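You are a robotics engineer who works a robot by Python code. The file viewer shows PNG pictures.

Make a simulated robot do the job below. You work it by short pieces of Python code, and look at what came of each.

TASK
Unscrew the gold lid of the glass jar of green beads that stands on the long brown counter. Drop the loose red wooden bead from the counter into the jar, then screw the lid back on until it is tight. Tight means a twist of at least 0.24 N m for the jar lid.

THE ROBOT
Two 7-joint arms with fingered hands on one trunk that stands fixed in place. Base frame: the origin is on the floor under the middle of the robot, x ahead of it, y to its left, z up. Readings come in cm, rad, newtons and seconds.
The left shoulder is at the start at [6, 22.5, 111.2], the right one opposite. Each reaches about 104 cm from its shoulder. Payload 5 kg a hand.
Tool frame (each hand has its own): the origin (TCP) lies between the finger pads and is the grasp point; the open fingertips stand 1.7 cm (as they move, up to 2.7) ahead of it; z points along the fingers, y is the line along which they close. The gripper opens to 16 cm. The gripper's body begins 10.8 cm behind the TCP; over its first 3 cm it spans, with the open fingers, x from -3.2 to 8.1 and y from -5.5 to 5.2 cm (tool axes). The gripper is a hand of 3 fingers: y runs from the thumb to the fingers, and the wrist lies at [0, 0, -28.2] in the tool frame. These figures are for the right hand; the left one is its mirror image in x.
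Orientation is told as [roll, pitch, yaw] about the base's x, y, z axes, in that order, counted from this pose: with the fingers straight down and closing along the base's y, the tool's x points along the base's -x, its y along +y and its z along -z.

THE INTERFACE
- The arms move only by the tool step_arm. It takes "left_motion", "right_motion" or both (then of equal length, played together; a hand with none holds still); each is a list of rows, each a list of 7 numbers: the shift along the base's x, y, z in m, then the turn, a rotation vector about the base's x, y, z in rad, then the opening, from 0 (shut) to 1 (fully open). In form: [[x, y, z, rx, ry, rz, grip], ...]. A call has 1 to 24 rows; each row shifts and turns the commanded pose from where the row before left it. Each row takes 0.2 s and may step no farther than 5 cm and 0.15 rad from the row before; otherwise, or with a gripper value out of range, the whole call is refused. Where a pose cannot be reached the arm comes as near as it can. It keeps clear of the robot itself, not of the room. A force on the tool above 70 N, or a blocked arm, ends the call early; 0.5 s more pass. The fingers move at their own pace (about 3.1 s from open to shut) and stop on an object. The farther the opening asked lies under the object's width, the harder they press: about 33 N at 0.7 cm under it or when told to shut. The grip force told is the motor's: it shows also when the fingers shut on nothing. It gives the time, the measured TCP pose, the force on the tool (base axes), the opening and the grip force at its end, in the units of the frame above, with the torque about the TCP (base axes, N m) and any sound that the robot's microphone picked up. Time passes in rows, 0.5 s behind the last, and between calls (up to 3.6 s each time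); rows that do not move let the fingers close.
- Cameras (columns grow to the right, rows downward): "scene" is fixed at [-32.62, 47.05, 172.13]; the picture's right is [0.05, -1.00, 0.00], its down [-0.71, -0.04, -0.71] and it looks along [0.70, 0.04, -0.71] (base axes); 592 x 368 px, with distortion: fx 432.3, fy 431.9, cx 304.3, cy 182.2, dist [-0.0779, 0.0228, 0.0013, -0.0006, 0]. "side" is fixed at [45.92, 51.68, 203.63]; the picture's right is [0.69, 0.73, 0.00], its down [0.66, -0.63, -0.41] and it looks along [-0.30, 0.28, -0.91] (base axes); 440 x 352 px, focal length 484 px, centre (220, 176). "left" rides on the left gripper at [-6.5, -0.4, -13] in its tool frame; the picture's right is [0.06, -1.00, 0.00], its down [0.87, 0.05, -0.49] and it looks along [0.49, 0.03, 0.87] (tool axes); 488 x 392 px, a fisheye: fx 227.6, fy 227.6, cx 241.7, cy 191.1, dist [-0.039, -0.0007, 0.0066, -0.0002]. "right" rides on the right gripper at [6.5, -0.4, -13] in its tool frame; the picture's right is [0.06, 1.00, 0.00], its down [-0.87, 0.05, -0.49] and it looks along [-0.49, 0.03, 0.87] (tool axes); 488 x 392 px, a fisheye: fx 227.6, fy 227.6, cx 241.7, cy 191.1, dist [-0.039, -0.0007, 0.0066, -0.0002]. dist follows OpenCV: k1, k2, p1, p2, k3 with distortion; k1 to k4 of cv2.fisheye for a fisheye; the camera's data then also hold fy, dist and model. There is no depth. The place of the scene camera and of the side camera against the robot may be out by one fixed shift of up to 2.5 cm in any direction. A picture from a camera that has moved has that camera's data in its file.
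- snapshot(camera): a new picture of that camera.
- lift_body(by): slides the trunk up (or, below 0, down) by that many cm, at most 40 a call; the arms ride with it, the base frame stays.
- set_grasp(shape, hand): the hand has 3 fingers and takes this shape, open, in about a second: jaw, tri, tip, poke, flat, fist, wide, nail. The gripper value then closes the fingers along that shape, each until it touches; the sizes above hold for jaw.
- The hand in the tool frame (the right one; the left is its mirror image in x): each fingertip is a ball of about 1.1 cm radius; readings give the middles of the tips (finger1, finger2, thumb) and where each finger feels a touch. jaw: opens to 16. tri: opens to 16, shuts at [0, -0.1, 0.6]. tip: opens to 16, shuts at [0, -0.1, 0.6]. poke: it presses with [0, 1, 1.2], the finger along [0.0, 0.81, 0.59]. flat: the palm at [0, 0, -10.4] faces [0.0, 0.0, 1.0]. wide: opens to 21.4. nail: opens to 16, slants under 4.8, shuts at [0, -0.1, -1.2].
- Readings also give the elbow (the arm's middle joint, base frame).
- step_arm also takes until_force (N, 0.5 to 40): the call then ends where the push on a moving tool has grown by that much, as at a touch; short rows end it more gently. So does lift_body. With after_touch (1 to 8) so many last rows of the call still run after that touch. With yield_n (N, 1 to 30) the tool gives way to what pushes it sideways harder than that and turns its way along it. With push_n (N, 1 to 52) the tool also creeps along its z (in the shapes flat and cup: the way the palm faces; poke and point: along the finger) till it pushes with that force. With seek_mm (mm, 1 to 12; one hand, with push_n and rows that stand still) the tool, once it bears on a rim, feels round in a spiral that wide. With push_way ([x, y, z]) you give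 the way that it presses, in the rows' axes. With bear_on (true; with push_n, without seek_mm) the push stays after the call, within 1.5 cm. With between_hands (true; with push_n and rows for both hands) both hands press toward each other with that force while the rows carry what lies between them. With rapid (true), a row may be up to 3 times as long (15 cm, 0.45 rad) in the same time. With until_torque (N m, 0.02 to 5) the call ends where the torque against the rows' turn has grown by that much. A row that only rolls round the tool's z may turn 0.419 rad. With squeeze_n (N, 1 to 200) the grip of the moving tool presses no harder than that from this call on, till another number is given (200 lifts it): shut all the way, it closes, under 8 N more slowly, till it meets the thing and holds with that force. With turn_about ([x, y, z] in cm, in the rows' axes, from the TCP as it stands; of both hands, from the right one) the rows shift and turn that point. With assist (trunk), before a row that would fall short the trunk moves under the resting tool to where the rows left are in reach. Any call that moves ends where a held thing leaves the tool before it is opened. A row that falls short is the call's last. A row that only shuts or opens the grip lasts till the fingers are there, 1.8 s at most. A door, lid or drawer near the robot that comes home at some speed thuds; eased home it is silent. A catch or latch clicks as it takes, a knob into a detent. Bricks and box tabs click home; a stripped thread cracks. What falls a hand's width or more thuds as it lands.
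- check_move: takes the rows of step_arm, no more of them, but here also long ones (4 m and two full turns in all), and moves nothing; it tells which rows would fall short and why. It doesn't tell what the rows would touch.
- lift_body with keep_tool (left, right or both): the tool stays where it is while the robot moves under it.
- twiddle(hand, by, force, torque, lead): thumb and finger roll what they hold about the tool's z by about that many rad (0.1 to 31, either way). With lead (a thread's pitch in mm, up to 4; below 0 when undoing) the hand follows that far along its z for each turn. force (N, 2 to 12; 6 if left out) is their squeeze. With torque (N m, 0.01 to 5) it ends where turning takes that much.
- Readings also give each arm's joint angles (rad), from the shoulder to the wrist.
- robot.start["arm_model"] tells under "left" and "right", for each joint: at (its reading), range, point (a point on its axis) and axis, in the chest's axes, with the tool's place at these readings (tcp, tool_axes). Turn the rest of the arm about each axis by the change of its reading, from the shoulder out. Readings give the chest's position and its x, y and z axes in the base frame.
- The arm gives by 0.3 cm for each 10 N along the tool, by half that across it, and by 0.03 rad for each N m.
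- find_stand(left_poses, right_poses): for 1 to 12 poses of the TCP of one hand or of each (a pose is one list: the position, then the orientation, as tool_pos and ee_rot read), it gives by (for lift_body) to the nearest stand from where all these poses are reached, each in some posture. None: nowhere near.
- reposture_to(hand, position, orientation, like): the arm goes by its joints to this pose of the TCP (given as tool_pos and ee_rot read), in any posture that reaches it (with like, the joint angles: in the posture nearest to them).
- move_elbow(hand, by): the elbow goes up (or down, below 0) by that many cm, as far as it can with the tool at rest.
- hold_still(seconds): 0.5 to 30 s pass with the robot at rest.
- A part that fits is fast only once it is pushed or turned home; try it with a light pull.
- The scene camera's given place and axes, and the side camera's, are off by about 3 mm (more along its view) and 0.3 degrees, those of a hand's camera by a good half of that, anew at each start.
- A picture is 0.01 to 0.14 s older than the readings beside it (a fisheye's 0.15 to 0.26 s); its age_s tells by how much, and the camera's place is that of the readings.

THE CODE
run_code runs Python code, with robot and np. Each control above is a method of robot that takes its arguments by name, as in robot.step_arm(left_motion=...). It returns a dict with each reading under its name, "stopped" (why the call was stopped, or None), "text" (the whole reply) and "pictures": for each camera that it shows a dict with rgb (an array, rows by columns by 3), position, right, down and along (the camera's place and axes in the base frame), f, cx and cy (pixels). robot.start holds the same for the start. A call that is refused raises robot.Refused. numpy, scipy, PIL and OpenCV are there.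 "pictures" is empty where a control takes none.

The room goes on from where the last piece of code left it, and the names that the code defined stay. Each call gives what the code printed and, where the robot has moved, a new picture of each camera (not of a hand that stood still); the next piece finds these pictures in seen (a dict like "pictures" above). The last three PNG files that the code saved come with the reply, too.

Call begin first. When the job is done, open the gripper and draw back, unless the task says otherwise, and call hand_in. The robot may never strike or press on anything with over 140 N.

Request:
begin()

```text
The code runs in /workdir/runs/start0.
time: 0.0
left_tool_pos: [20.61, 66.18, 119.66]
left_ee_rot: [0.001, 0.0, 0.001]
left_ft_force: [-0.4, -0.3, 0.7]
left_torque: [-0.01, 0.0, 0.01]
left_gripper_width: 16.0
left_finger_force: 0.1
left_shape: jaw
left_fingertips: [[-1.5, 9.13, 0.6], [1.51, 9.09, 0.57], [-0.01, -9.18, 0.48]]
left_joint angles: [0.939, -0.157, -0.131, 1.581, -0.702, 1.689, -0.012]
left_elbow: [4.09, 35.02, 149.53]
right_tool_pos: [53.06, 3.55, 124.49]
right_ee_rot: [0.002, 0.0, -0.004]
right_ft_force: [0.0, 0.2, 0.4]
right_torque: [0.01, -0.02, -0.03]
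right_gripper_width: 16.0
right_finger_force: 0.1
right_shape: jaw
right_fingertips: [[1.47, 9.03, 0.71], [-1.53, 8.95, 0.7], [0.05, -9.21, 0.52]]
right_joint angles: [-0.656, 0.583, 0.052, 1.136, -0.972, 2.03, -1.534]
right_elbow: [25.81, -18.55, 146.2]
trunk travel left (down, up): [-50.0, 9.0]
chest position: [0.03, -0.06, 111.19]
chest axes: [[1.0, 0.0, 0.0], [0.0, 1.0, -0.0002], [0.0, 0.0002, 1.0]]
at 0 s; pictures: scene, right, left, side
```

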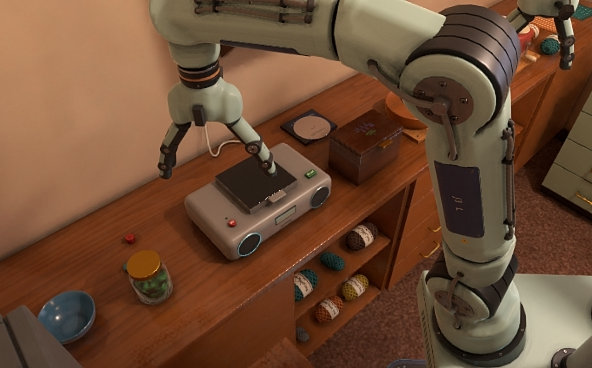

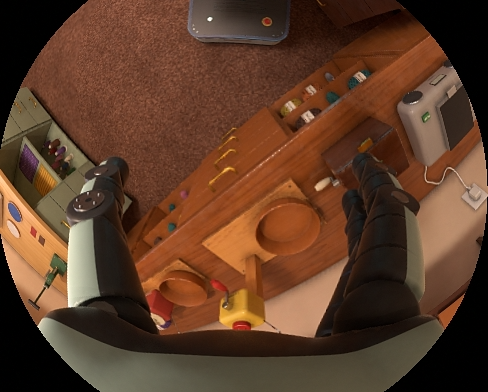

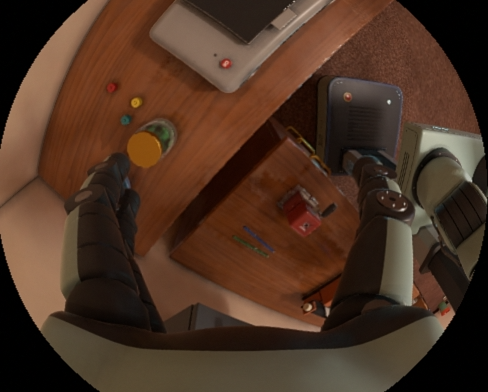

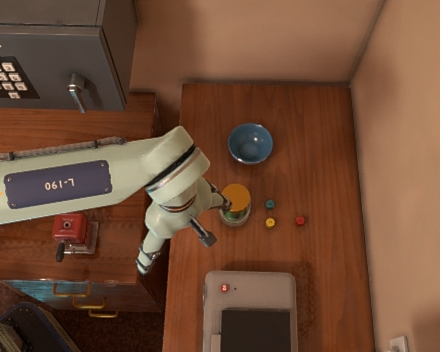

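```python
import numpy as np, cv2
from PIL import Image
print(robot.start.keys())
for k,v in robot.start['pictures'].items():
    print(k,{a:b for a,b in v.items() if a!='rgb'})
print(robot.start['arm_model'])
def up(p,name,box=None,s=3):
    im=Image.fromarray(p['rgb'])
    if box: im=im.crop(box)
    im=im.resize((im.width*s,im.height*s),Image.LANCZOS); im.save(name)
P=robot.start['pictures']
up(P['scene'],'a.png',(0,150,300,368),4)
up(P['side'],'b.png',(150,70,380,300),4)
up(P['left'],'c.png',(40,30,280,260),4)
```

```text
dict_keys(['stopped', 'text', 'time', 'left_tool_pos', 'left_ee_rot', 'left_ft_force', 'left_torque', 'left_gripper_width', 'left_finger_force', 'left_shape', 'left_fingertips', 'left_joint angles', 'left_elbow', 'right_tool_pos', 'right_ee_rot', 'right_ft_force', 'right_torque', 'right_gripper_width', 'right_finger_force', 'right_shape', 'right_fingertips', 'right_joint angles', 'right_elbow', 'trunk travel left (down, up)', 'chest position', 'chest axes', 'pictures', 'arm_model'])
scene {'position': array([-32.62,  47.05, 172.13]), 'right': array([ 0.0505, -0.9987,  0.    ]), 'down': array([-0.7081, -0.0358, -0.7052]), 'along': array([ 0.7043,  0.0356, -0.709 ]), 'f': 432.3, 'cx': 304.3, 'cy': 182.2, 'fy': 431.9, 'dist': array([-0.0779,  0.0228,  0.0013, -0.0006,  0.    ]), 'model': 'radial', 'age_s': 0.03}
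right {'position': array([ 46.57,   3.  , 137.5 ]), 'right': array([-0.061 ,  0.9981, -0.0012]), 'down': array([0.8692, 0.0537, 0.4916]), 'along': array([ 0.4907,  0.029 , -0.8708]), 'f': 227.6, 'cx': 241.7, 'cy': 191.1, 'fy': 227.6, 'dist': array([-0.039 , -0.0007,  0.0066, -0.0002]), 'model': 'fisheye', 'age_s': 0.214}
left {'position': array([ 27.11,  65.81, 132.43]), 'right': array([-0.0625, -0.9981, -0.0012]), 'down': array([-0.8691,  0.0538,  0.4916]), 'along': array([-0.4905,  0.0318, -0.8708]), 'f': 227.6, 'cx': 241.7, 'cy': 191.1, 'fy': 227.6, 'dist': array([-0.039 , -0.0007,  0.0066, -0.0002]), 'model': 'fisheye', 'age_s': 0.238}
side {'position': array([ 45.92,  51.68, 203.63]), 'right': array([0.6859, 0.7277, 0.    ]), 'down': array([ 0.6647, -0.6266, -0.4069]), 'along': array([-0.2961,  0.2791, -0.9135]), 'f': 483.6, 'cx': 220.0, 'cy': 176.0, 'age_s': 0.018}
{'left': {'at': [0.93829, -0.15743, -0.1316, 1.58074, -0.70127, 1.69, -0.01257], 'range': [[-2.25147, 2.25147], [-1.46608, 2.05949], [-2.56563, 2.56563], [0.03491, 2.56563], [-2.86234, 2.86234], [-2.86234, 2.86234], [-3.00197, 3.00197]], 'point': [[6.0, 16.61, -16.03], [6.0, 22.47, 0.01], [4.88, 25.11, 11.71], [4.11, 34.67, 38.43], [9.13, 45.34, 40.39], [20.51, 66.15, 36.52], [20.51, 66.15, 29.52]], 'axis': [[0.0, 0.3428, 0.9394], [-0.8066, 0.5553, -0.2026], [0.0927, -0.2197, -0.9712], [-0.8762, 0.4453, -0.1844], [-0.4739, -0.8658, 0.1608], [-0.8659, -0.0109, 0.5001], [-0.0001, -0.0001, 1.0]], 'slides': [False, False, False, False, False, False, False], 'tcp': [20.51, 66.15, 8.35], 'tool_axes': [[-1.0, 0.0001, -0.0001], [0.0001, 1.0, 0.0001], [0.0001, 0.0001, -1.0]]}, 'right': {'at': [-0.65624, 0.58224, 0.05288, 1.13586, -0.97145, 2.02895, -1.53362], 'range': [[-2.25147, 2.25147], [-1.46608, 2.05949], [-2.56563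, 2.56563], [0.03491, 2.56563], [-2.86234, 2.86234], [-2.86234, 2.86234], [-3.00197, 3.00197]], 'point': [[6.0, -16.64, -16.04], [6.0, -22.5, 0.0], [11.25, -22.15, 10.85], [25.94, -18.6, 34.87], [34.97, -12.29, 39.51], [53.08, 3.38, 41.5], [53.08, 3.39, 34.5]], 'axis': [[0.0, 0.343, -0.9393], [-0.6102, 0.7442, 0.2718], [0.4357, 0.0286, 0.8997], [-0.6443, 0.7079, 0.2895], [0.7536, 0.6521, 0.0826], [-0.0309, 0.866, -0.4992], [0.0004, 0.0012, -1.0]], 'slides': [False, False, False, False, False, False, False], 'tcp': [53.09, 3.42, 13.32], 'tool_axes': [[-1.0, 0.0012, -0.0004], [0.0012, 1.0, 0.0012], [0.0004, 0.0012, -1.0]]}}
at 0 s; pictures: a.png, b.png, c.png
```

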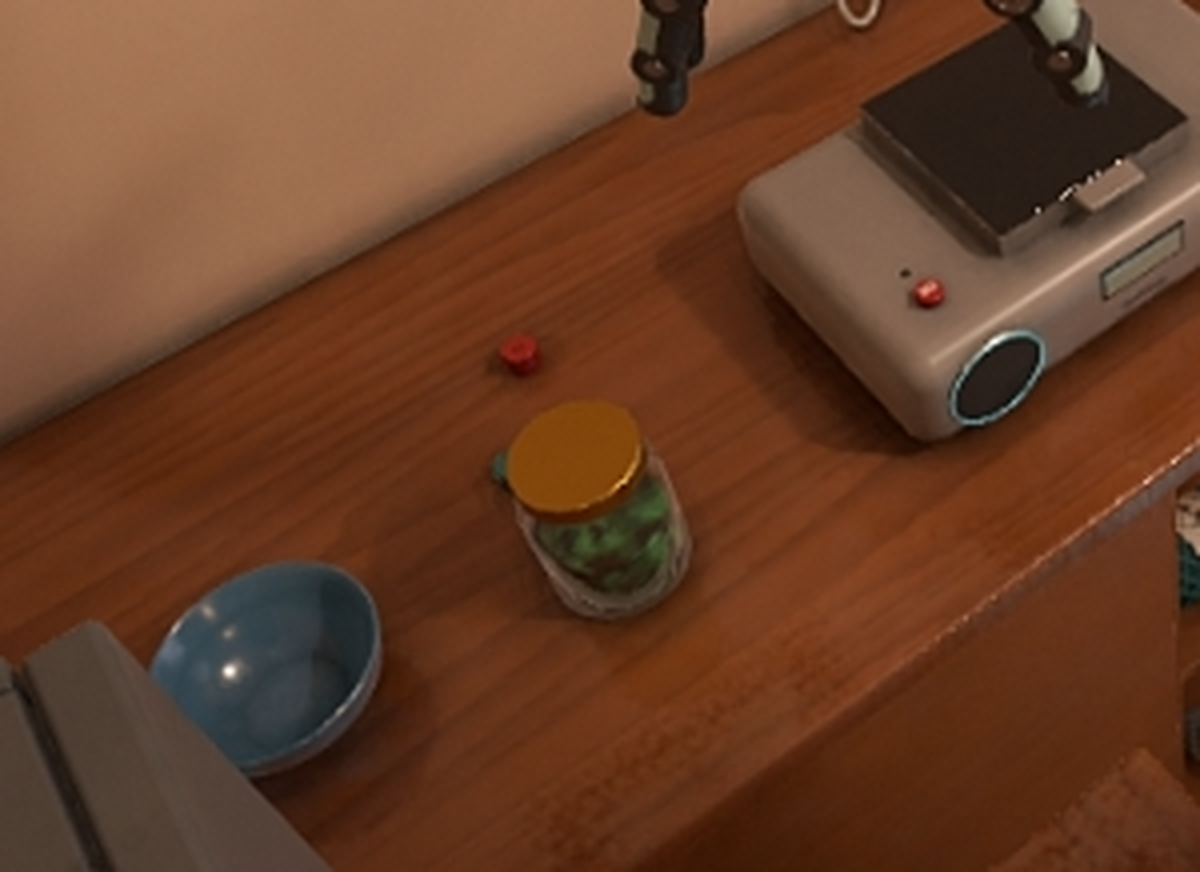

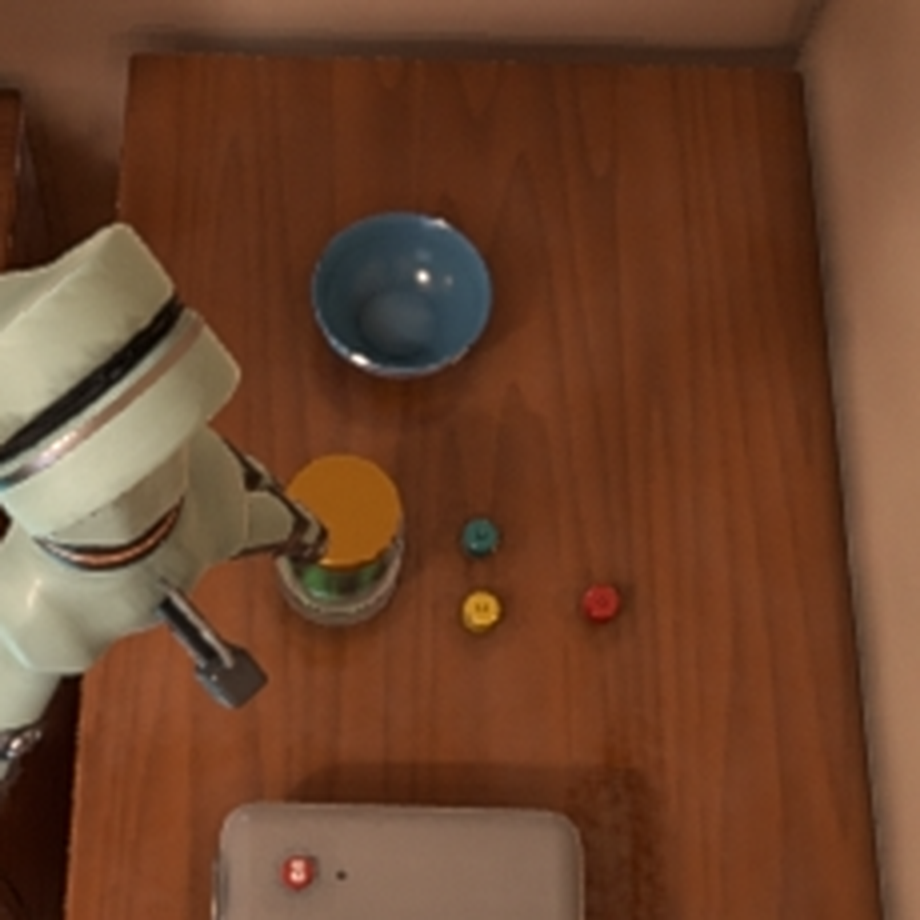

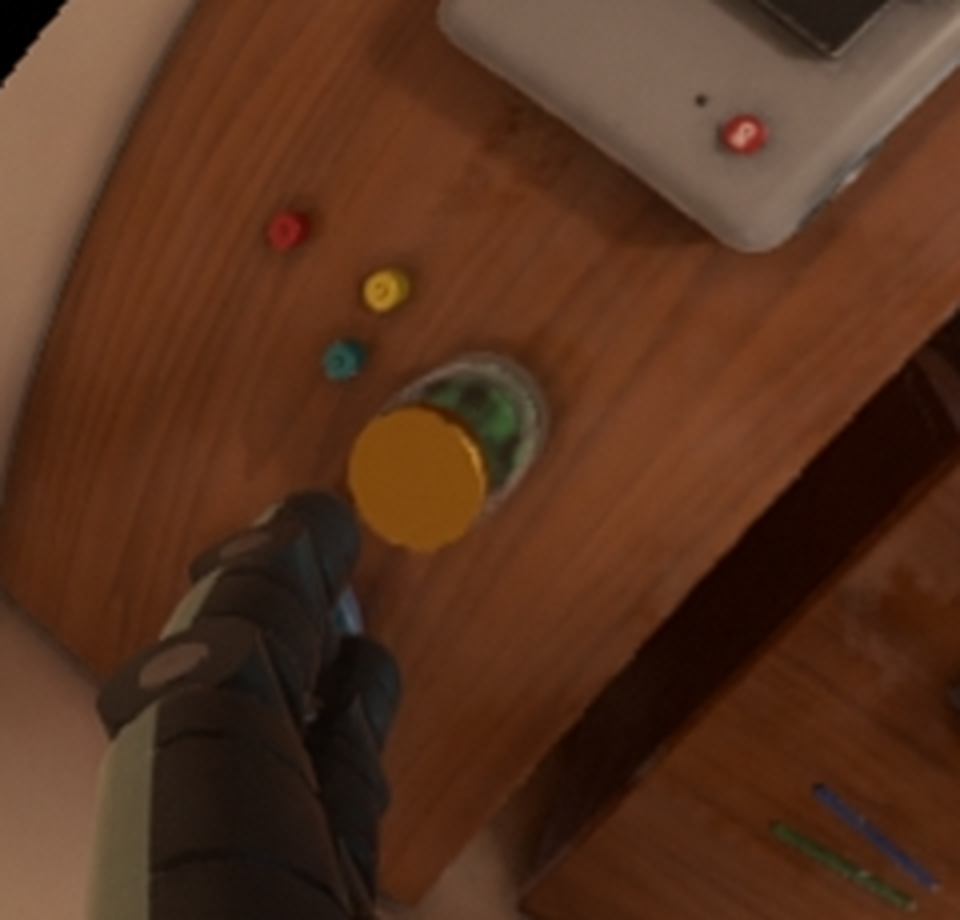

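```python
def ray(p,u,v):
    K=np.array([[p['f'],0,p['cx']],[0,p.get('fy',p['f']),p['cy']],[0,0,1.]])
    pt=np.array([[[u,v]]],float)
    if p.get('model')=='fisheye':
        n=cv2.fisheye.undistortPoints(pt,K,np.array(p['dist'],float))[0,0]
    elif 'dist' in p:
        n=cv2.undistortPoints(pt,K,np.array(p['dist'],float))[0,0]
    else:
        n=np.array([(u-p['cx'])/p['f'],(v-p['cy'])/p['f']])
    d=n[0]*p['right']+n[1]*p['down']+p['along']
    return np.array(p['position'],float),d/np.linalg.norm(d)
def proj(p,X):
    X=np.atleast_2d(np.array(X,float))-p['position']
    c=np.stack([X@p['right'],X@p['down'],X@p['along']],1)
    K=np.array([[p['f'],0,p['cx']],[0,p.get('fy',p['f']),p['cy']],[0,0,1.]])
    if p.get('model')=='fisheye':
        r=np.hypot(c[:,0],c[:,1]); th=np.arctan2(r,c[:,2]); k=p['dist']
        td=th*(1+k[0]*th**2+k[1]*th**4+k[2]*th**6+k[3]*th**8)
        s=td/np.maximum(r,1e-9)
        return np.stack([K[0,0]*c[:,0]*s+K[0,2],K[1,1]*c[:,1]*s+K[1,2]],1)
    d=np.array(p['dist'],float) if 'dist' in p else np.zeros(5)
    return cv2.projectPoints(c,np.zeros(3),np.zeros(3),K,d)[0][:,0]
def tri(rays):
    A=np.zeros((3,3));b=np.zeros(3)
    for o,d in rays:
        M=np.eye(3)-np.outer(d,d);A+=M;b+=M@o
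    X=np.linalg.solve(A,b)
    return X,[round(float(np.linalg.norm(np.cross(X-o,d))),2) for o,d in rays]
def onz(p,u,v,z):
    o,d=ray(p,u,v); return o+d*(z-o[2])/d[2]
def A(x,y): return (x/4-0.375,150+y/4-0.375)
def B(x,y): return (150+x/4-0.375,70+y/4-0.375)
def C(x,y): return (40+x/4-0.375,30+y/4-0.375)
pts={'red':(A(520,355),B(601,603),C(288,230)),'lid':(A(577,457),B(345,510),C(416,479)),'btn':(A(928,291),B(297,871),C(744,134)),'teal':(None,B(479,538),C(344,360)),'yel':(None,B(481,610),C(386,290)),'led':(A(905,272),B(341,875),C(701,100))}
for k,v in pts.items():
    rs=[ray(P[c],*q) for c,q in zip(['scene','side','left'],v) if q]
    print(k,tri(rs), tri(rs[-2:]), tri([rs[0],rs[-1]]))
```

```text
red (array([30.19320336, 93.98703669, 86.72803544]), [0.15, 0.78, 0.9]) (array([30.0893698 , 94.7123531 , 85.35750792]), [0.81, 0.81]) (array([29.28822514, 93.27980923, 88.20686595]), [0.19, 0.19])
lid (array([17.02504952, 83.66656569, 96.17413879]), [0.25, 0.67, 0.74]) (array([18.05405367, 82.34373898, 99.82998392]), [0.6, 0.6]) (array([16.57875738, 83.47048971, 96.8020252 ]), [0.34, 0.34])
btn (array([30.34005574, 67.4972036 , 94.16852474]), [0.45, 0.81, 1.22]) (array([29.85906635, 68.57118341, 85.0987922 ]), [0.36, 0.36]) (array([29.52443659, 67.55990421, 95.50785878]), [0.69, 0.69])
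teal (array([22.02313428, 91.12258128, 87.82288939]), [0.76, 0.76]) (array([22.02313428, 91.12258128, 87.82288939]), [0.76, 0.76]) (array([22.02313428, 91.12258128, 87.82288939]), [0.76, 0.76])
yel (array([25.21077021, 88.51816741, 85.98048825]), [0.81, 0.81]) (array([25.21077021, 88.51816741, 85.98048825]), [0.81, 0.81]) (array([25.21077021, 88.51816741, 85.98048825]), [0.81, 0.81])
led (array([32.10982591, 69.21592492, 93.65807781]), [0.45, 0.83, 1.23]) (array([31.90304383, 70.39913727, 85.66528312]), [0.48, 0.48]) (array([31.15197498, 69.19567518, 95.20988768]), [0.66, 0.66])
at 0 s; pictures: none, as the robot has not moved
```

```python
def topview(p,z,xr=(-50,100),yr=(-40,130),s=5,name=None,grid=10):
    xs=np.arange(xr[1],xr[0],-1/s); ys=np.arange(yr[1],yr[0],-1/s)
    Xg,Yg=np.meshgrid(xs,ys,indexing='ij')
    pts=np.stack([Xg.ravel(),Yg.ravel(),np.full(Xg.size,z)],1)
    uv=proj(p,pts).astype(np.float32)
    c=(pts-p['position']); cs=(c@p['along'])/np.linalg.norm(c,axis=1)
    uv[cs<(0.3 if p.get('model')=='fisheye' else 0.7)]=-100
    im=cv2.remap(p['rgb'],uv[:,0].reshape(Xg.shape),uv[:,1].reshape(Xg.shape),cv2.INTER_CUBIC)
    im=np.ascontiguousarray(im)
    for x in range(int(np.ceil(xr[0]/grid))*grid,int(xr[1])+1,grid):
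        r=int((xr[1]-x)*s); cv2.line(im,(0,r),(im.shape[1],r),(120,120,120),1); cv2.putText(im,'x%d'%x,(2,r-2),0,0.4,(255,255,0),1)
    for y in range(int(np.ceil(yr[0]/grid))*grid,int(yr[1])+1,grid):
        c=int((yr[1]-y)*s); cv2.line(im,(c,0),(c,im.shape[0]),(120,120,120),1); cv2.putText(im,'%d'%y,(c+2,12),0,0.4,(0,255,255),1)
    if name: Image.fromarray(im).save(name)
    return im
topview(P['left'],86,name='a.png');topview(P['side'],86,name='b.png');topview(P['right'],86,xr=(-20,130),yr=(-70,100),name='c.png');
```

```text
at 0 s; pictures: a.png, b.png, c.png
```

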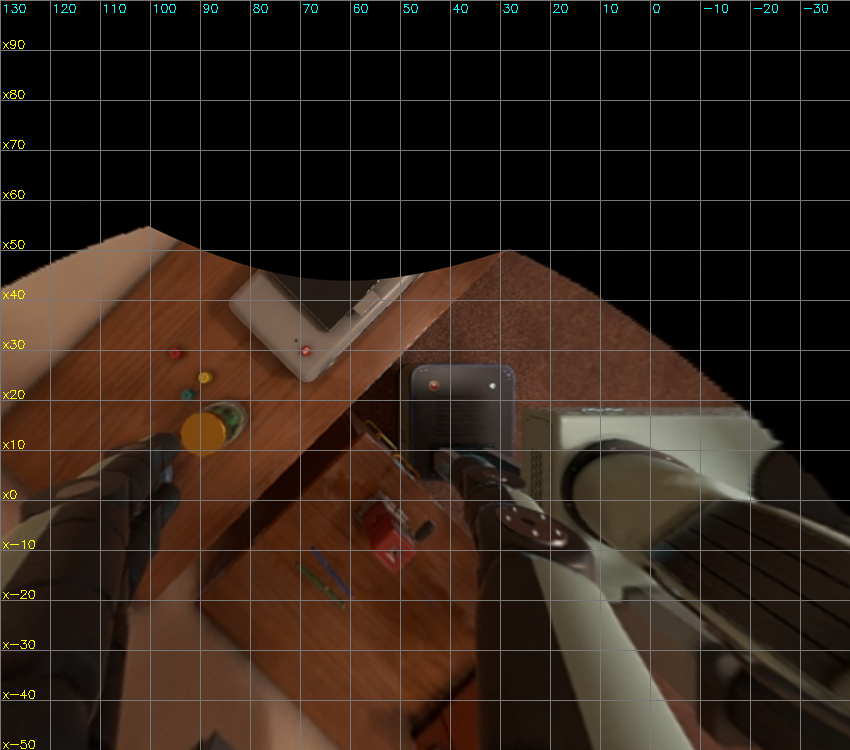

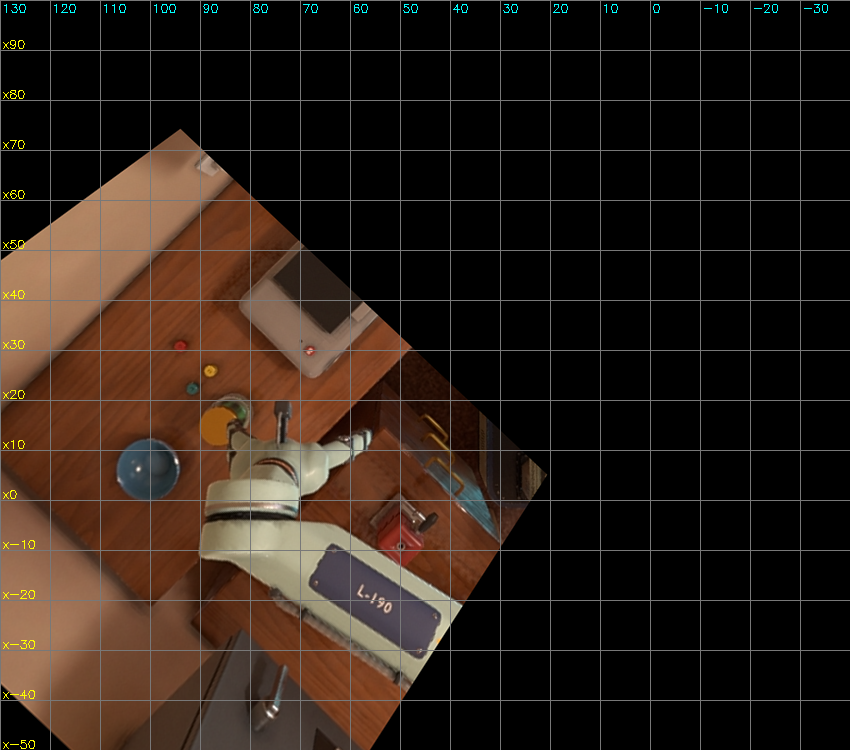

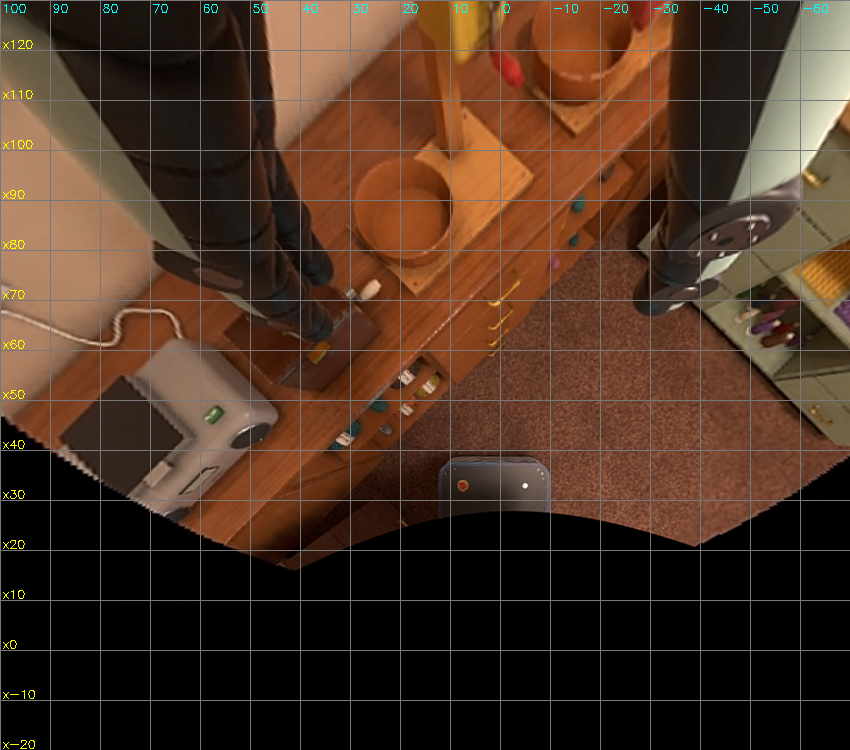

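```python
from scipy.spatial.transform import Rotation as Ro
R0=np.diag([-1.,1,-1])
def Rof(rpy): return Ro.from_euler('xyz',rpy).as_matrix()@R0
def rpyof(R): return Ro.from_matrix(R@R0.T).as_euler('xyz')
S=dict(robot.start); G={'left':1.0,'right':1.0}
def upd(r):
    S.update({k:v for k,v in r.items() if k!='pictures'}); return r
def pose(h): return np.array(S[h+'_tool_pos'],float),Rof(S[h+'_ee_rot'])
def show(h,r=None):
    print(h,'t',S['time'],'pos',S[h+'_tool_pos'],'rot',S[h+'_ee_rot'],'F',S[h+'_ft_force'],'T',S[h+'_torque'],'w',S[h+'_gripper_width'],'gf',S[h+'_finger_force'],'stop',S['stopped'])
def rows_to(h,pos=None,R=None,grip=None,step=4.0,rstep=0.12,n=None,frm=None):
    p0,Rc=frm if frm is not None else pose(h)
    d=(np.array(pos,float)-p0) if pos is not None else np.zeros(3)
    rv=Ro.from_matrix(R@Rc.T).as_rotvec() if R is not None else np.zeros(3)
    if n is None: n=max(1,int(np.ceil(np.linalg.norm(d)/step)),int(np.ceil(np.linalg.norm(rv)/rstep)))
    g=G[h] if grip is None else grip
    return [[*(d/n/100),*(rv/n),g] for _ in range(n)]
def run(h,rows,**kw):
    r=None
    for i in range(0,len(rows),24):
        r=upd(robot.step_arm(**{h+'_motion':[list(map(float,x)) for x in rows[i:i+24]]},**kw))
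        G[h]=rows[i:i+24][-1][6]
        if r['stopped']: break
    return r
def move(h,pos=None,R=None,grip=None,step=4.0,rstep=0.12,n=None,**kw):
    r=run(h,rows_to(h,pos,R,grip,step,rstep,n),**kw); show(h); return r
def snap(c):
    r=robot.snapshot(camera=c)
    return r['pictures'][c] if 'pictures' in r else r
def chk(h,pos,R):
    r=robot.check_move(**{h+'_motion':[list(map(float,x)) for x in rows_to(h,pos,R,n=1)]}); print(r['text'])
chk('left',[28,80,119],Rof([0,0,0]))
chk('left',[30,90,115],Rof([0,0,0.8]))
r=move('left',[28,80,119],Rof([0,0,0]))
print(r['text']); print(r['pictures'].keys())
V=[P['left']]
V.append(snap('left'))
up(V[-1],'a.png',None,2)
```

```text
every row is in reach
left fingertips at the last pose, as now bent (base frame): [[29.4, 89.1, 118.3], [26.4, 89.1, 118.3], [27.9, 70.8, 118.4]]
left hand would fall short: row 1 (row 1: the arm is stretched; short by 2.9 cm and 0.087 rad; no clear posture reaches the last pose from here; it does with the tool turned by [0.524, 0.0, 0.0] rad about the base axes; with assist the robot looks for a place from which the rows are in reach)
left fingertips at the last pose, as now bent (base frame): [[24.4, 97.4, 114.3], [22.3, 95.3, 114.3], [36.5, 83.6, 114.4]]
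left t 1.4 pos [27.8, 79.96, 118.96] rot [-0.003, 0.003, 0.0] F [-0.1, -0.3, 0.5] T [0.0, -0.05, -0.03] w 16.0 gf 0.1 stop None
time: 1.4
left_tool_pos: [27.8, 79.96, 118.96]
left_ee_rot: [-0.003, 0.003, 0.0]
left_ft_force: [-0.1, -0.3, 0.5]
left_torque: [0.0, -0.05, -0.03]
left_gripper_width: 16.0
left_finger_force: 0.1
left_shape: jaw
left_fingertips: [[-1.5, 9.13, 0.6], [1.51, 9.09, 0.57], [-0.01, -9.18, 0.48]]
left_joint angles: [0.972, 0.298, -0.19, 0.913, -0.738, 1.979, -0.243]
left_elbow: [13.93, 47.76, 141.6]
right_tool_pos: [53.05, 3.54, 124.5]
right_ee_rot: [0.004, -0.002, -0.004]
right_ft_force: [-0.2, -0.1, -0.5]
right_torque: [-0.03, -0.01, -0.04]
right_gripper_width: 16.0
right_finger_force: 0.0
right_shape: jaw
right_fingertips: [[1.47, 9.03, 0.71], [-1.53, 8.95, 0.7], [0.05, -9.21, 0.52]]
right_joint angles: [-0.656, 0.583, 0.052, 1.136, -0.972, 2.028, -1.532]
right_elbow: [25.81, -18.55, 146.2]
left joints allow a turn about the tool's z of: [2.793, -3.316]
trunk travel left (down, up): [-50.0, 9.0]
chest position: [0.01, -0.09, 111.19]
chest axes: [[1.0, 0.0, 0.0002], [0.0, 1.0, 0.0002], [-0.0002, -0.0002, 1.0]]
dict_keys([])
at 1 s; pictures: scene, left, side, a.png
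```

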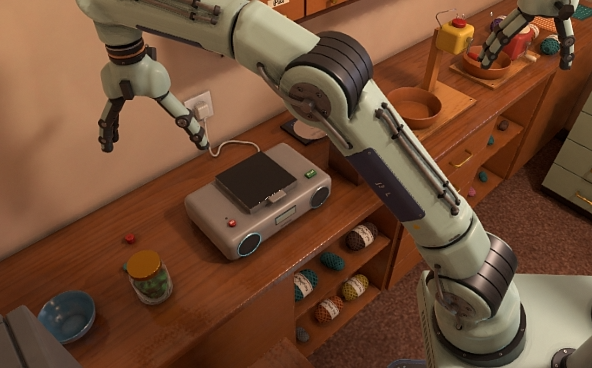

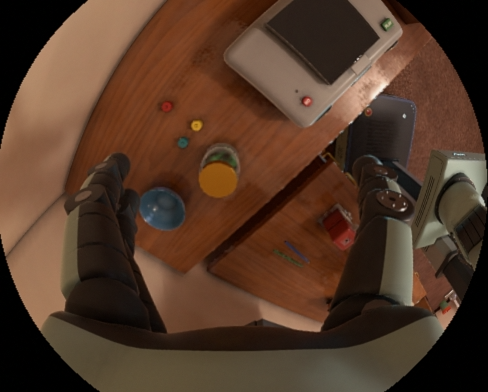

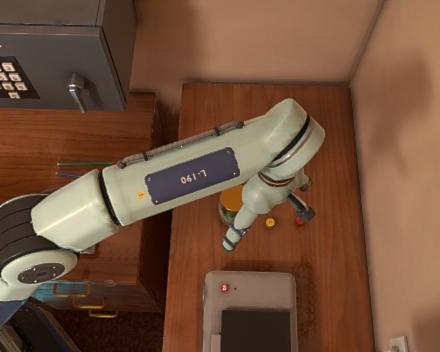

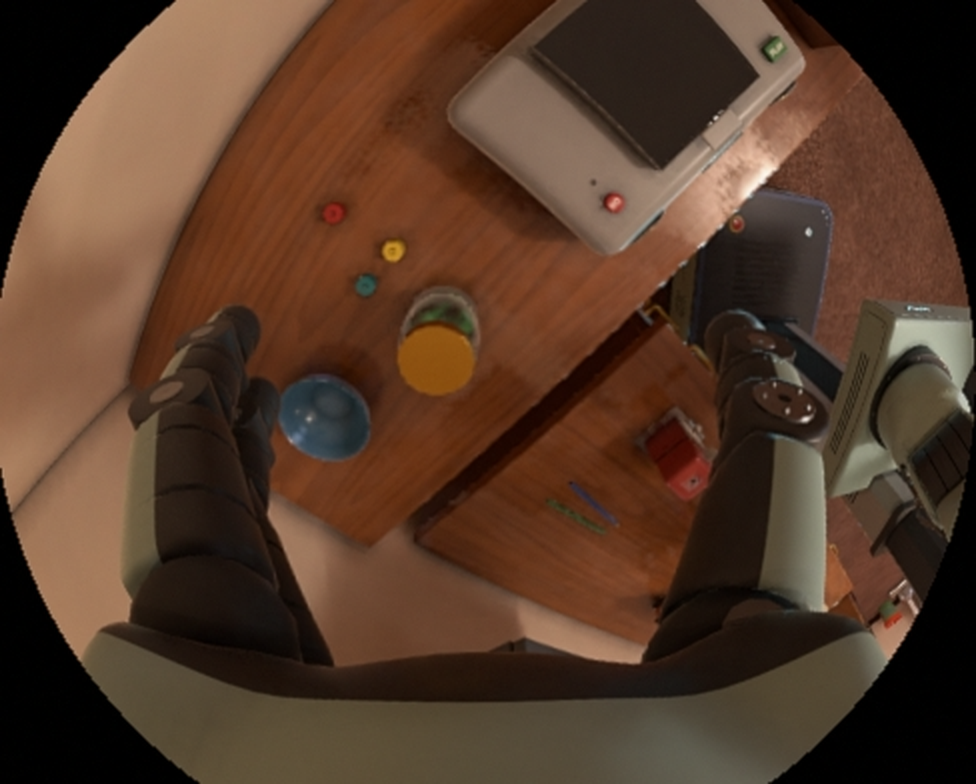

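```python
def Rside(az,el):
    # left hand: approach azimuth az, pointing el below horizontal, camera on top
    a=np.array([np.cos(az)*np.cos(el),np.sin(az)*np.cos(el),-np.sin(el)])
    x=np.array([-np.cos(az)*np.sin(el),-np.sin(az)*np.sin(el),-np.cos(el)])
    return np.stack([x,np.cross(a,x),a],1)
d2r=np.pi/180
print(rpyof(Rside(0,90*d2r)))
chk('left',[20,72,115],Rside(70*d2r,60*d2r))
r=move('left',[20,72,115],Rside(70*d2r,60*d2r))
print(S['left_joint angles'],S['left_elbow'])
V.append(snap('left'))
up(V[-1],'a.png',None,2)
```

```text
[0. 0. 0.]
every row is in reach
left fingertips at the last pose, as now bent (base frame): [[12.1, 76.6, 115.2], [11.2, 74.2, 113.7], [28.9, 69.1, 114.5]]
left t 4.0 pos [20.1, 72.08, 114.89] rot [0.003, -0.527, 1.221] F [1.0, 0.4, 0.4] T [0.04, 0.02, 0.01] w 16.0 gf 0.0 stop None
[1.119, -0.332, -0.058, 2.026, -0.435, 0.7, 1.541] [1.57, 28.15, 150.74]
at 4 s; pictures: scene, left, side, a.png
```

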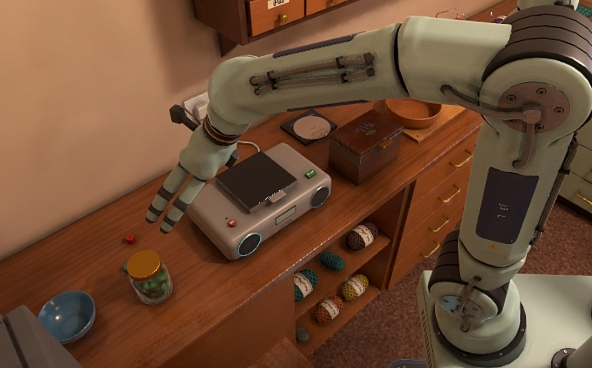

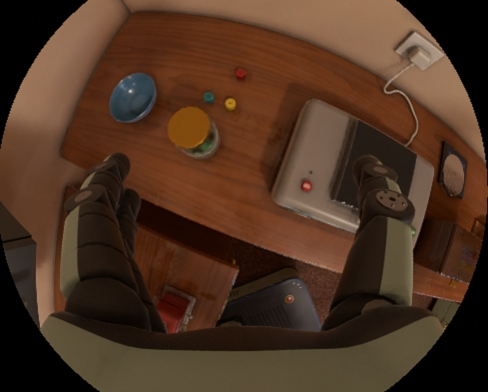

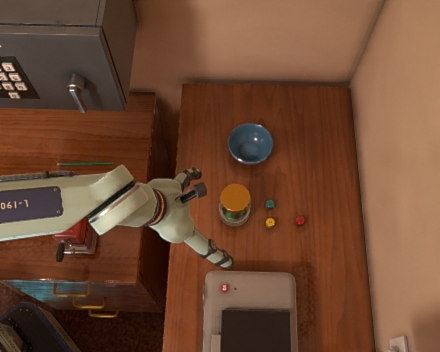

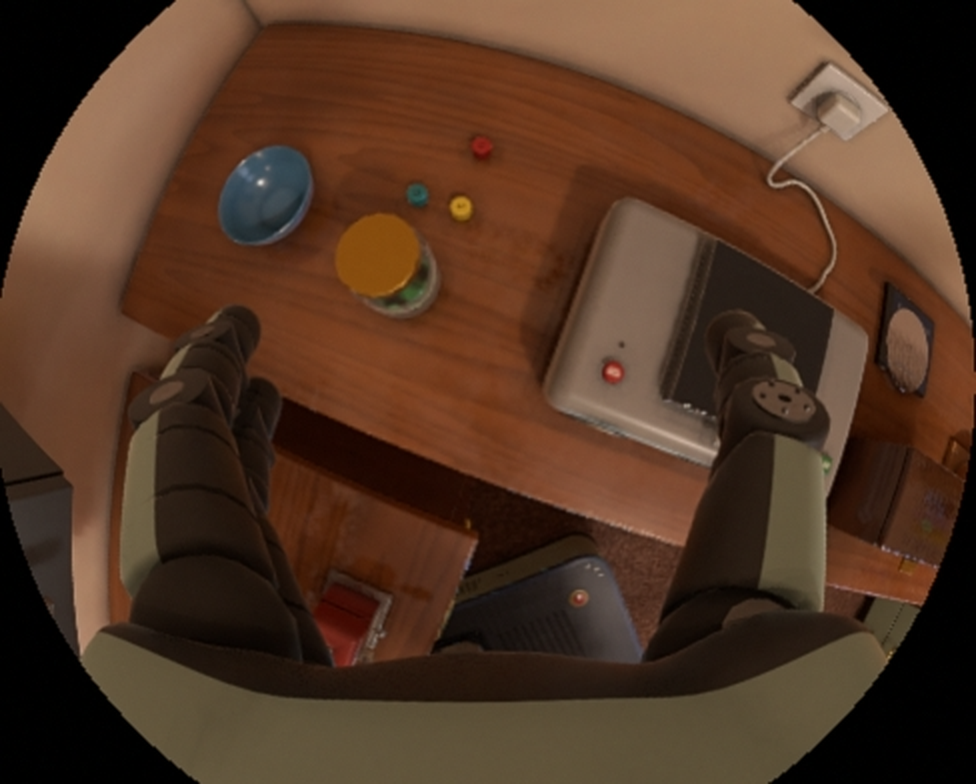

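```python
r=move('left',[12,80,110],Rside(70*d2r,50*d2r))
V.append(snap('left'))
up(V[-1],'a.png',None,2)
def blob(p,uv,kind,rad=14):
    im=p['rgb'].astype(float); hsv=cv2.cvtColor(p['rgb'],cv2.COLOR_RGB2HSV).astype(float)
    R_,G_,B_=im[...,0],im[...,1],im[...,2]
    if kind=='red': m=(G_/(R_+1)<0.3)&(R_>70)
    if kind=='yel': m=(G_/(R_+1)>0.58)&(B_/(R_+1)<0.35)&(R_>90)
    if kind=='teal': m=(G_>R_*0.95)&(B_>R_*0.8)
    if kind=='lid': m=(G_/(R_+1)>0.47)&(G_/(R_+1)<0.75)&(B_/(R_+1)<0.22)&(R_>100)
    yy,xx=np.mgrid[:im.shape[0],:im.shape[1]]
    m&=np.hypot(xx-uv[0],yy-uv[1])<rad
    n,l,st,c=cv2.connectedComponentsWithStats(m.astype(np.uint8))
    if n<2: return None,None
    k=1+np.argmax(st[1:,4]); mm=(l==k)
    from scipy.ndimage import binary_fill_holes
    mm=binary_fill_holes(mm)
    return np.array([xx[mm].mean(),yy[mm].mean()]),mm
guess={'red':[29.5,93.5,87.5],'yel':[25,88.5,87],'teal':[22,91,87],'lid':[16.8,83.5,97]}
for k,g in guess.items():
    rs=[];
    for p in V:
        c,m=blob(p,proj(p,g)[0],k,35 if k=='lid' else 12)
        if c is not None: rs.append(ray(p,*c)); print(k,c.round(1),m.sum())
    print(k,tri(rs))
```

```text
left t 5.2 pos [11.87, 79.95, 109.92] rot [0.0, -0.695, 1.224] F [-0.6, -0.7, -0.6] T [-0.02, 0.04, 0.01] w 16.0 gf 0.1 stop None
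red [112.7  86.7] 63
red [167.4 105.4] 63
red [240.5  74.3] 72
red [295.8 107.2] 56
red (array([29.33699952, 95.82794153, 84.37667215]), [0.28, 0.18, 0.59, 0.15])
yel [135.9 102. ] 95
yel [196.4 125. ] 111
yel [230.2 103.6] 108
yel [288.1 138.4] 105
yel (array([24.34095743, 89.77751386, 84.96460834]), [0.23, 0.1, 0.41, 0.13])
teal [125.8 119.4] 60
teal [183. 142.] 70
teal [209.9  97.8] 57
teal [264.9 130.3] 30
teal (array([20.8955769 , 93.03631751, 85.12191941]), [0.13, 0.1, 0.32, 0.19])
lid [143.3 149.5] 919
lid [217.2 180. ] 1044
lid [187.7 126.8] 1369
lid [258.4 161.3] 1857
lid (array([15.70935951, 85.11992639, 94.55322895]), [0.16, 0.09, 0.41, 0.2])
at 5 s; pictures: scene, left, side, a.png
```

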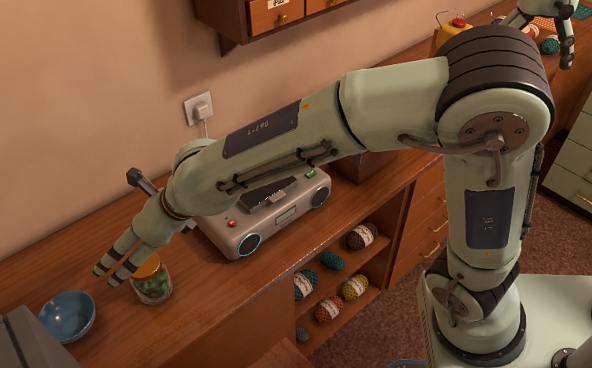

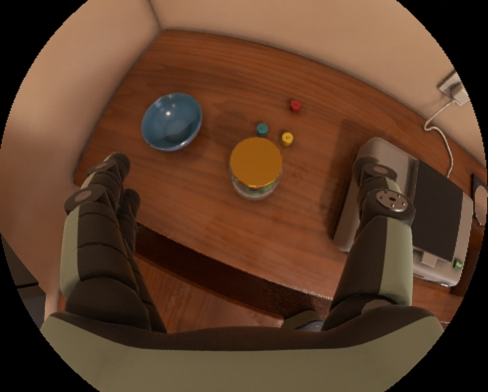

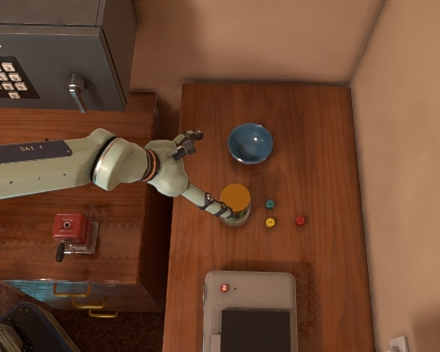

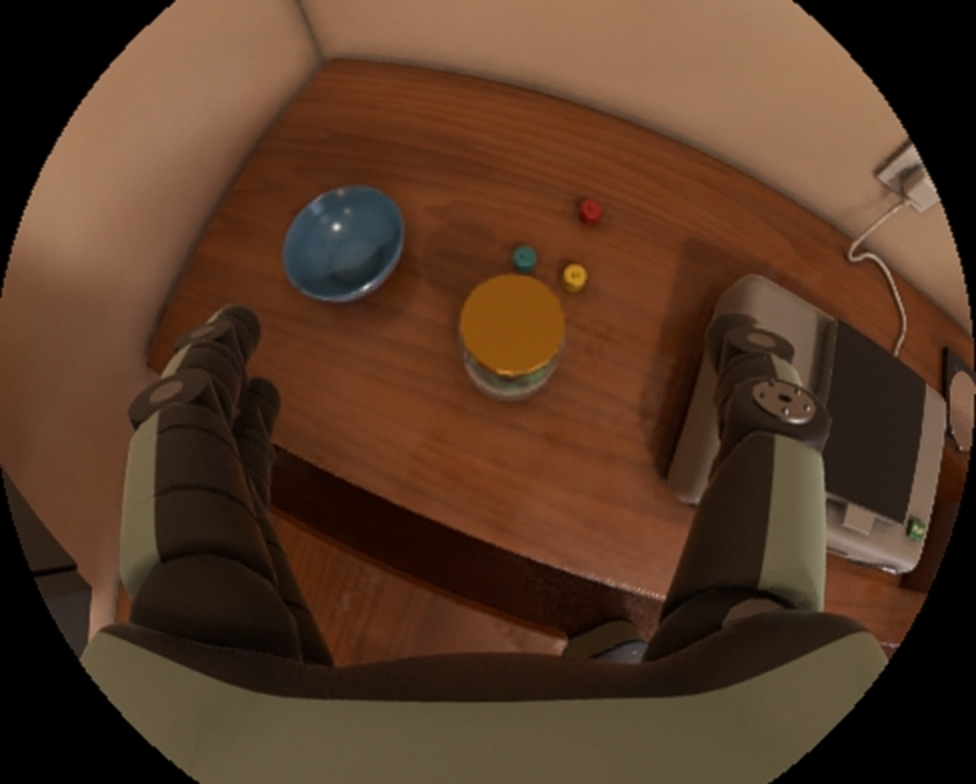

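```python
def H(x,y): return (x/2-0.25,y/2-0.25)
print('btn',tri([ray(V[0],*C(744,134)),ray(V[1],*H(613,202)),ray(V[2],*H(612,371))]))
print('counter front-left corner',tri([ray(V[1],*H(370,547)),ray(V[2],*H(121,312)),ray(V[3],*H(147,362))]))
print('counter back-left corner',tri([ray(V[1],*H(130,385)),ray(V[2],*H(262,27)),ray(V[3],*H(328,60))]))
print('cab corner',tri([ray(V[1],*H(640,312)),ray(V[2],*H(477,536)),ray(V[0],273,119)]))
print('sharpener top',tri([ray(V[1],*H(692,482)),ray(V[0],305,227),ray(P['side'],67,225)]))
print('bowl',[onz(V[2],*H(266,195),89),onz(V[3],*H(343,243),89)])
print('wall cab', [ (lambda o,d:o+d*(106-o@np.array([.686,.728,0]))/(d@np.array([.686,.728,0])))(*ray(P['scene'],*q)) for q in [(222,57),(195,18),(200,105)]])
topview(V[1],83.7,xr=(-10,55),yr=(40,115),s=12,name='a.png',grid=5);topview(V[2],83.7,xr=(-10,75),yr=(10,115),s=9,name='b.png',grid=5);
```

```text
btn (array([29.45886486, 68.59637284, 92.59911116]), [0.19, 0.1, 0.26])
counter front-left corner (array([-25.98773396, 103.32493556,  81.65753876]), [0.21, 0.56, 0.57])
counter back-left corner (array([  9.60443933, 137.95541704,  83.64460626]), [0.59, 1.04, 0.5])
cab corner (array([13.28987231, 58.37380833, 77.54572362]), [1.68, 3.03, 2.6])
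sharpener top (array([-10.32450682,  50.80870108,  85.79955089]), [0.58, 0.91, 1.46])
bowl [array([ 5.4315615 , 99.97506616, 89.        ]), array([  5.55004627, 100.24063174,  89.        ])]
wall cab [array([ 74.57159139,  75.33501141, 112.41974614]), array([ 70.044182  ,  79.60122411, 125.73312788]), array([ 67.63441761,  81.87196363, 100.94311003])]
at 5 s; pictures: a.png, b.png
```

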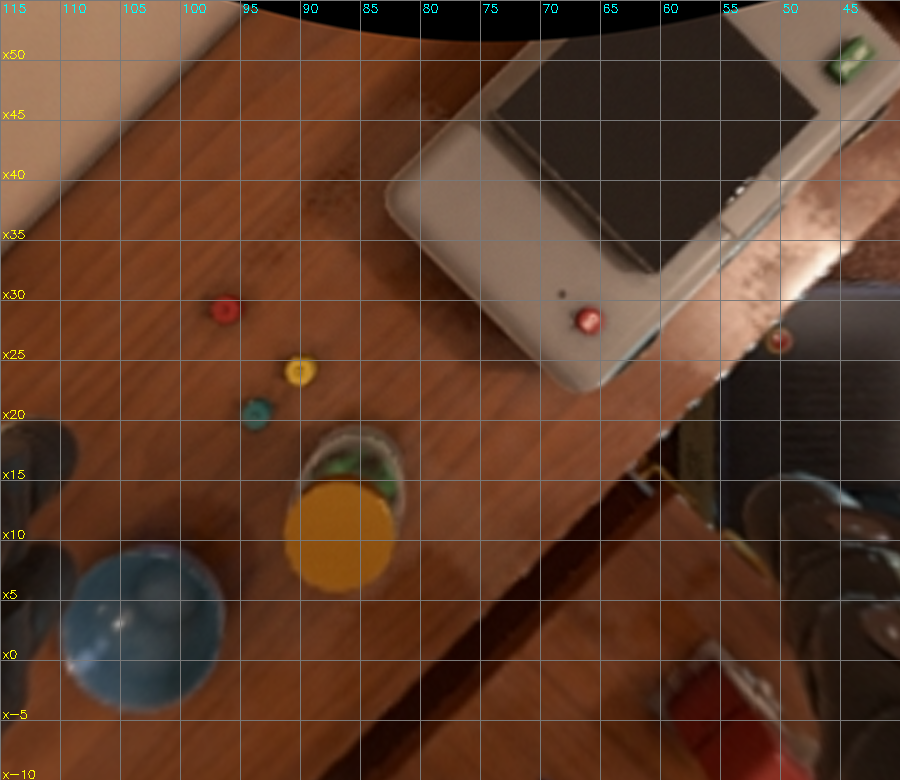

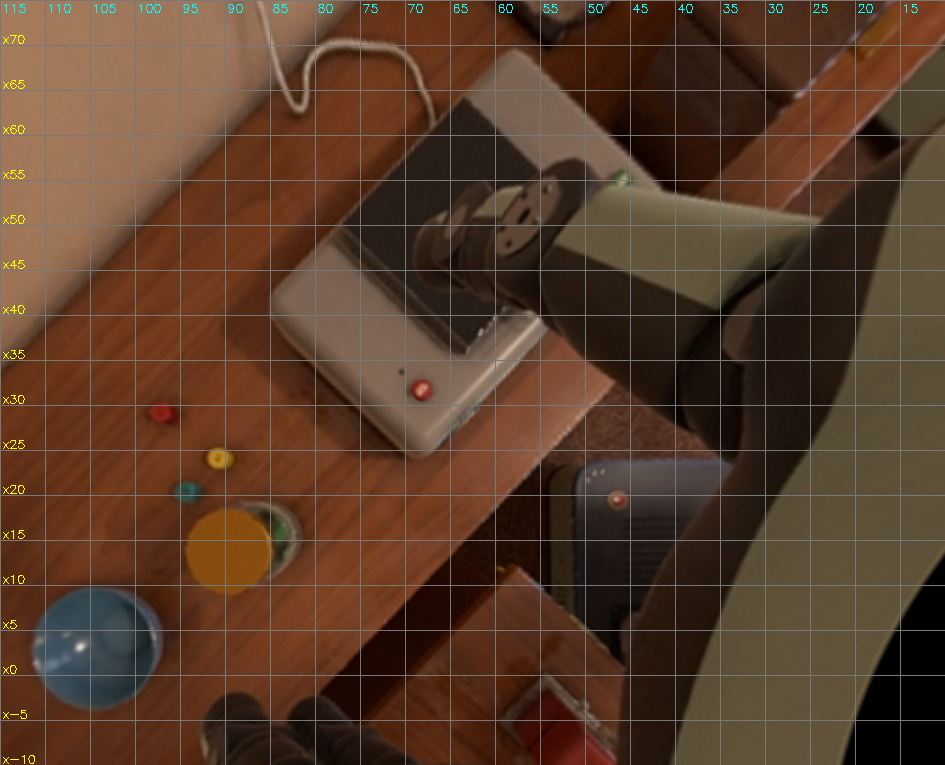

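```python
J=np.array([15.7,85.1,87.5])
az=65*d2r; Rg=Rside(az,10*d2r)
hd=np.array([np.cos(az),np.sin(az),0])
for p in [J-10*hd+[0,0,12],J-10*hd+[0,0,4],J]:
    chk('left',p,Rg)
W=np.array([55,8,108.])
r=robot.find_stand(left_poses=[[*J,*rpyof(Rg)],[*(J-10*hd),*rpyof(Rg)],[*W,*rpyof(Rside(-60*d2r,10*d2r))],[29.3,95.8,84.5,*rpyof(Rside(70*d2r,75*d2r))]],right_poses=[[55,8,115,0,0,0]])
print(r)
chk('left',[29.3,95.8,84.5],Rside(70*d2r,90*d2r))
chk('left',[29.3,95.8,84.5],Rside(70*d2r,80*d2r))
chk('left',[29.3,95.8,84.5],Rside(70*d2r,70*d2r))
```

```text
every row is in reach
left fingertips at the last pose, as now bent (base frame): [[3.7, 80.7, 101.0], [3.5, 80.2, 98.1], [20.1, 72.6, 99.5]]
every row is in reach
left fingertips at the last pose, as now bent (base frame): [[3.7, 80.7, 93.0], [3.5, 80.2, 90.1], [20.1, 72.6, 91.5]]
every row is in reach
left fingertips at the last pose, as now bent (base frame): [[7.9, 89.7, 89.0], [7.7, 89.3, 86.1], [24.4, 81.7, 87.5]]
{'stopped': None, 'text': 'by: 0.0', 'by': 0.0, 'pictures': {}}
left hand would fall short: row 1 (row 1: the arm is stretched; short by 0.8 cm and 0.017 rad; no clear posture reaches the last pose from here; it does with the tool turned by [0.244, -0.087, 0.0] rad about the base axes; with assist the robot looks for a place from which the rows are in reach)
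left fingertips at the last pose, as now bent (base frame): [[21.4, 100.4, 84.0], [20.4, 97.5, 84.0], [38.1, 92.7, 84.1]]
every row is in reach
left fingertips at the last pose, as now bent (base frame): [[21.4, 100.4, 84.3], [20.4, 97.7, 83.8], [38.1, 92.7, 84.1]]
every row is in reach
left fingertips at the last pose, as now bent (base frame): [[21.4, 100.5, 84.6], [20.5, 97.8, 83.5], [38.1, 92.8, 84.2]]
at 5 s; pictures: scene, side
```

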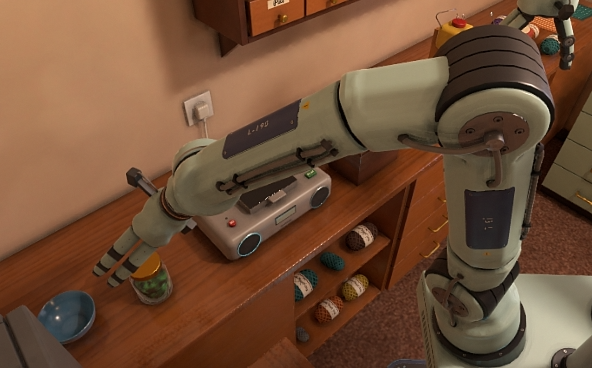

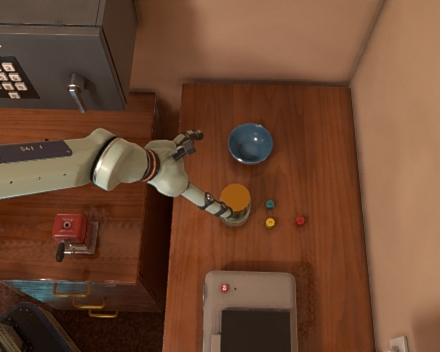

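```python
r=move('left',J-9*hd+[0,0,13],Rg,rstep=0.08,step=2.5)
print(S['left_joint angles'],S['left_elbow'])
V.append(snap('left'))
up(V[-1],'a.png',(120,60,380,330),4)
```

```text
left t 7.7 pos [11.94, 76.98, 100.46] rot [0.031, -1.401, 1.101] F [-1.1, -0.4, -0.2] T [0.01, -0.02, -0.05] w 16.0 gf 0.1 stop None
[-0.264, -0.939, -1.724, 2.531, -0.161, -1.124, 1.061] [-24.69, 41.76, 128.75]
at 8 s; pictures: scene, left, side, a.png
```

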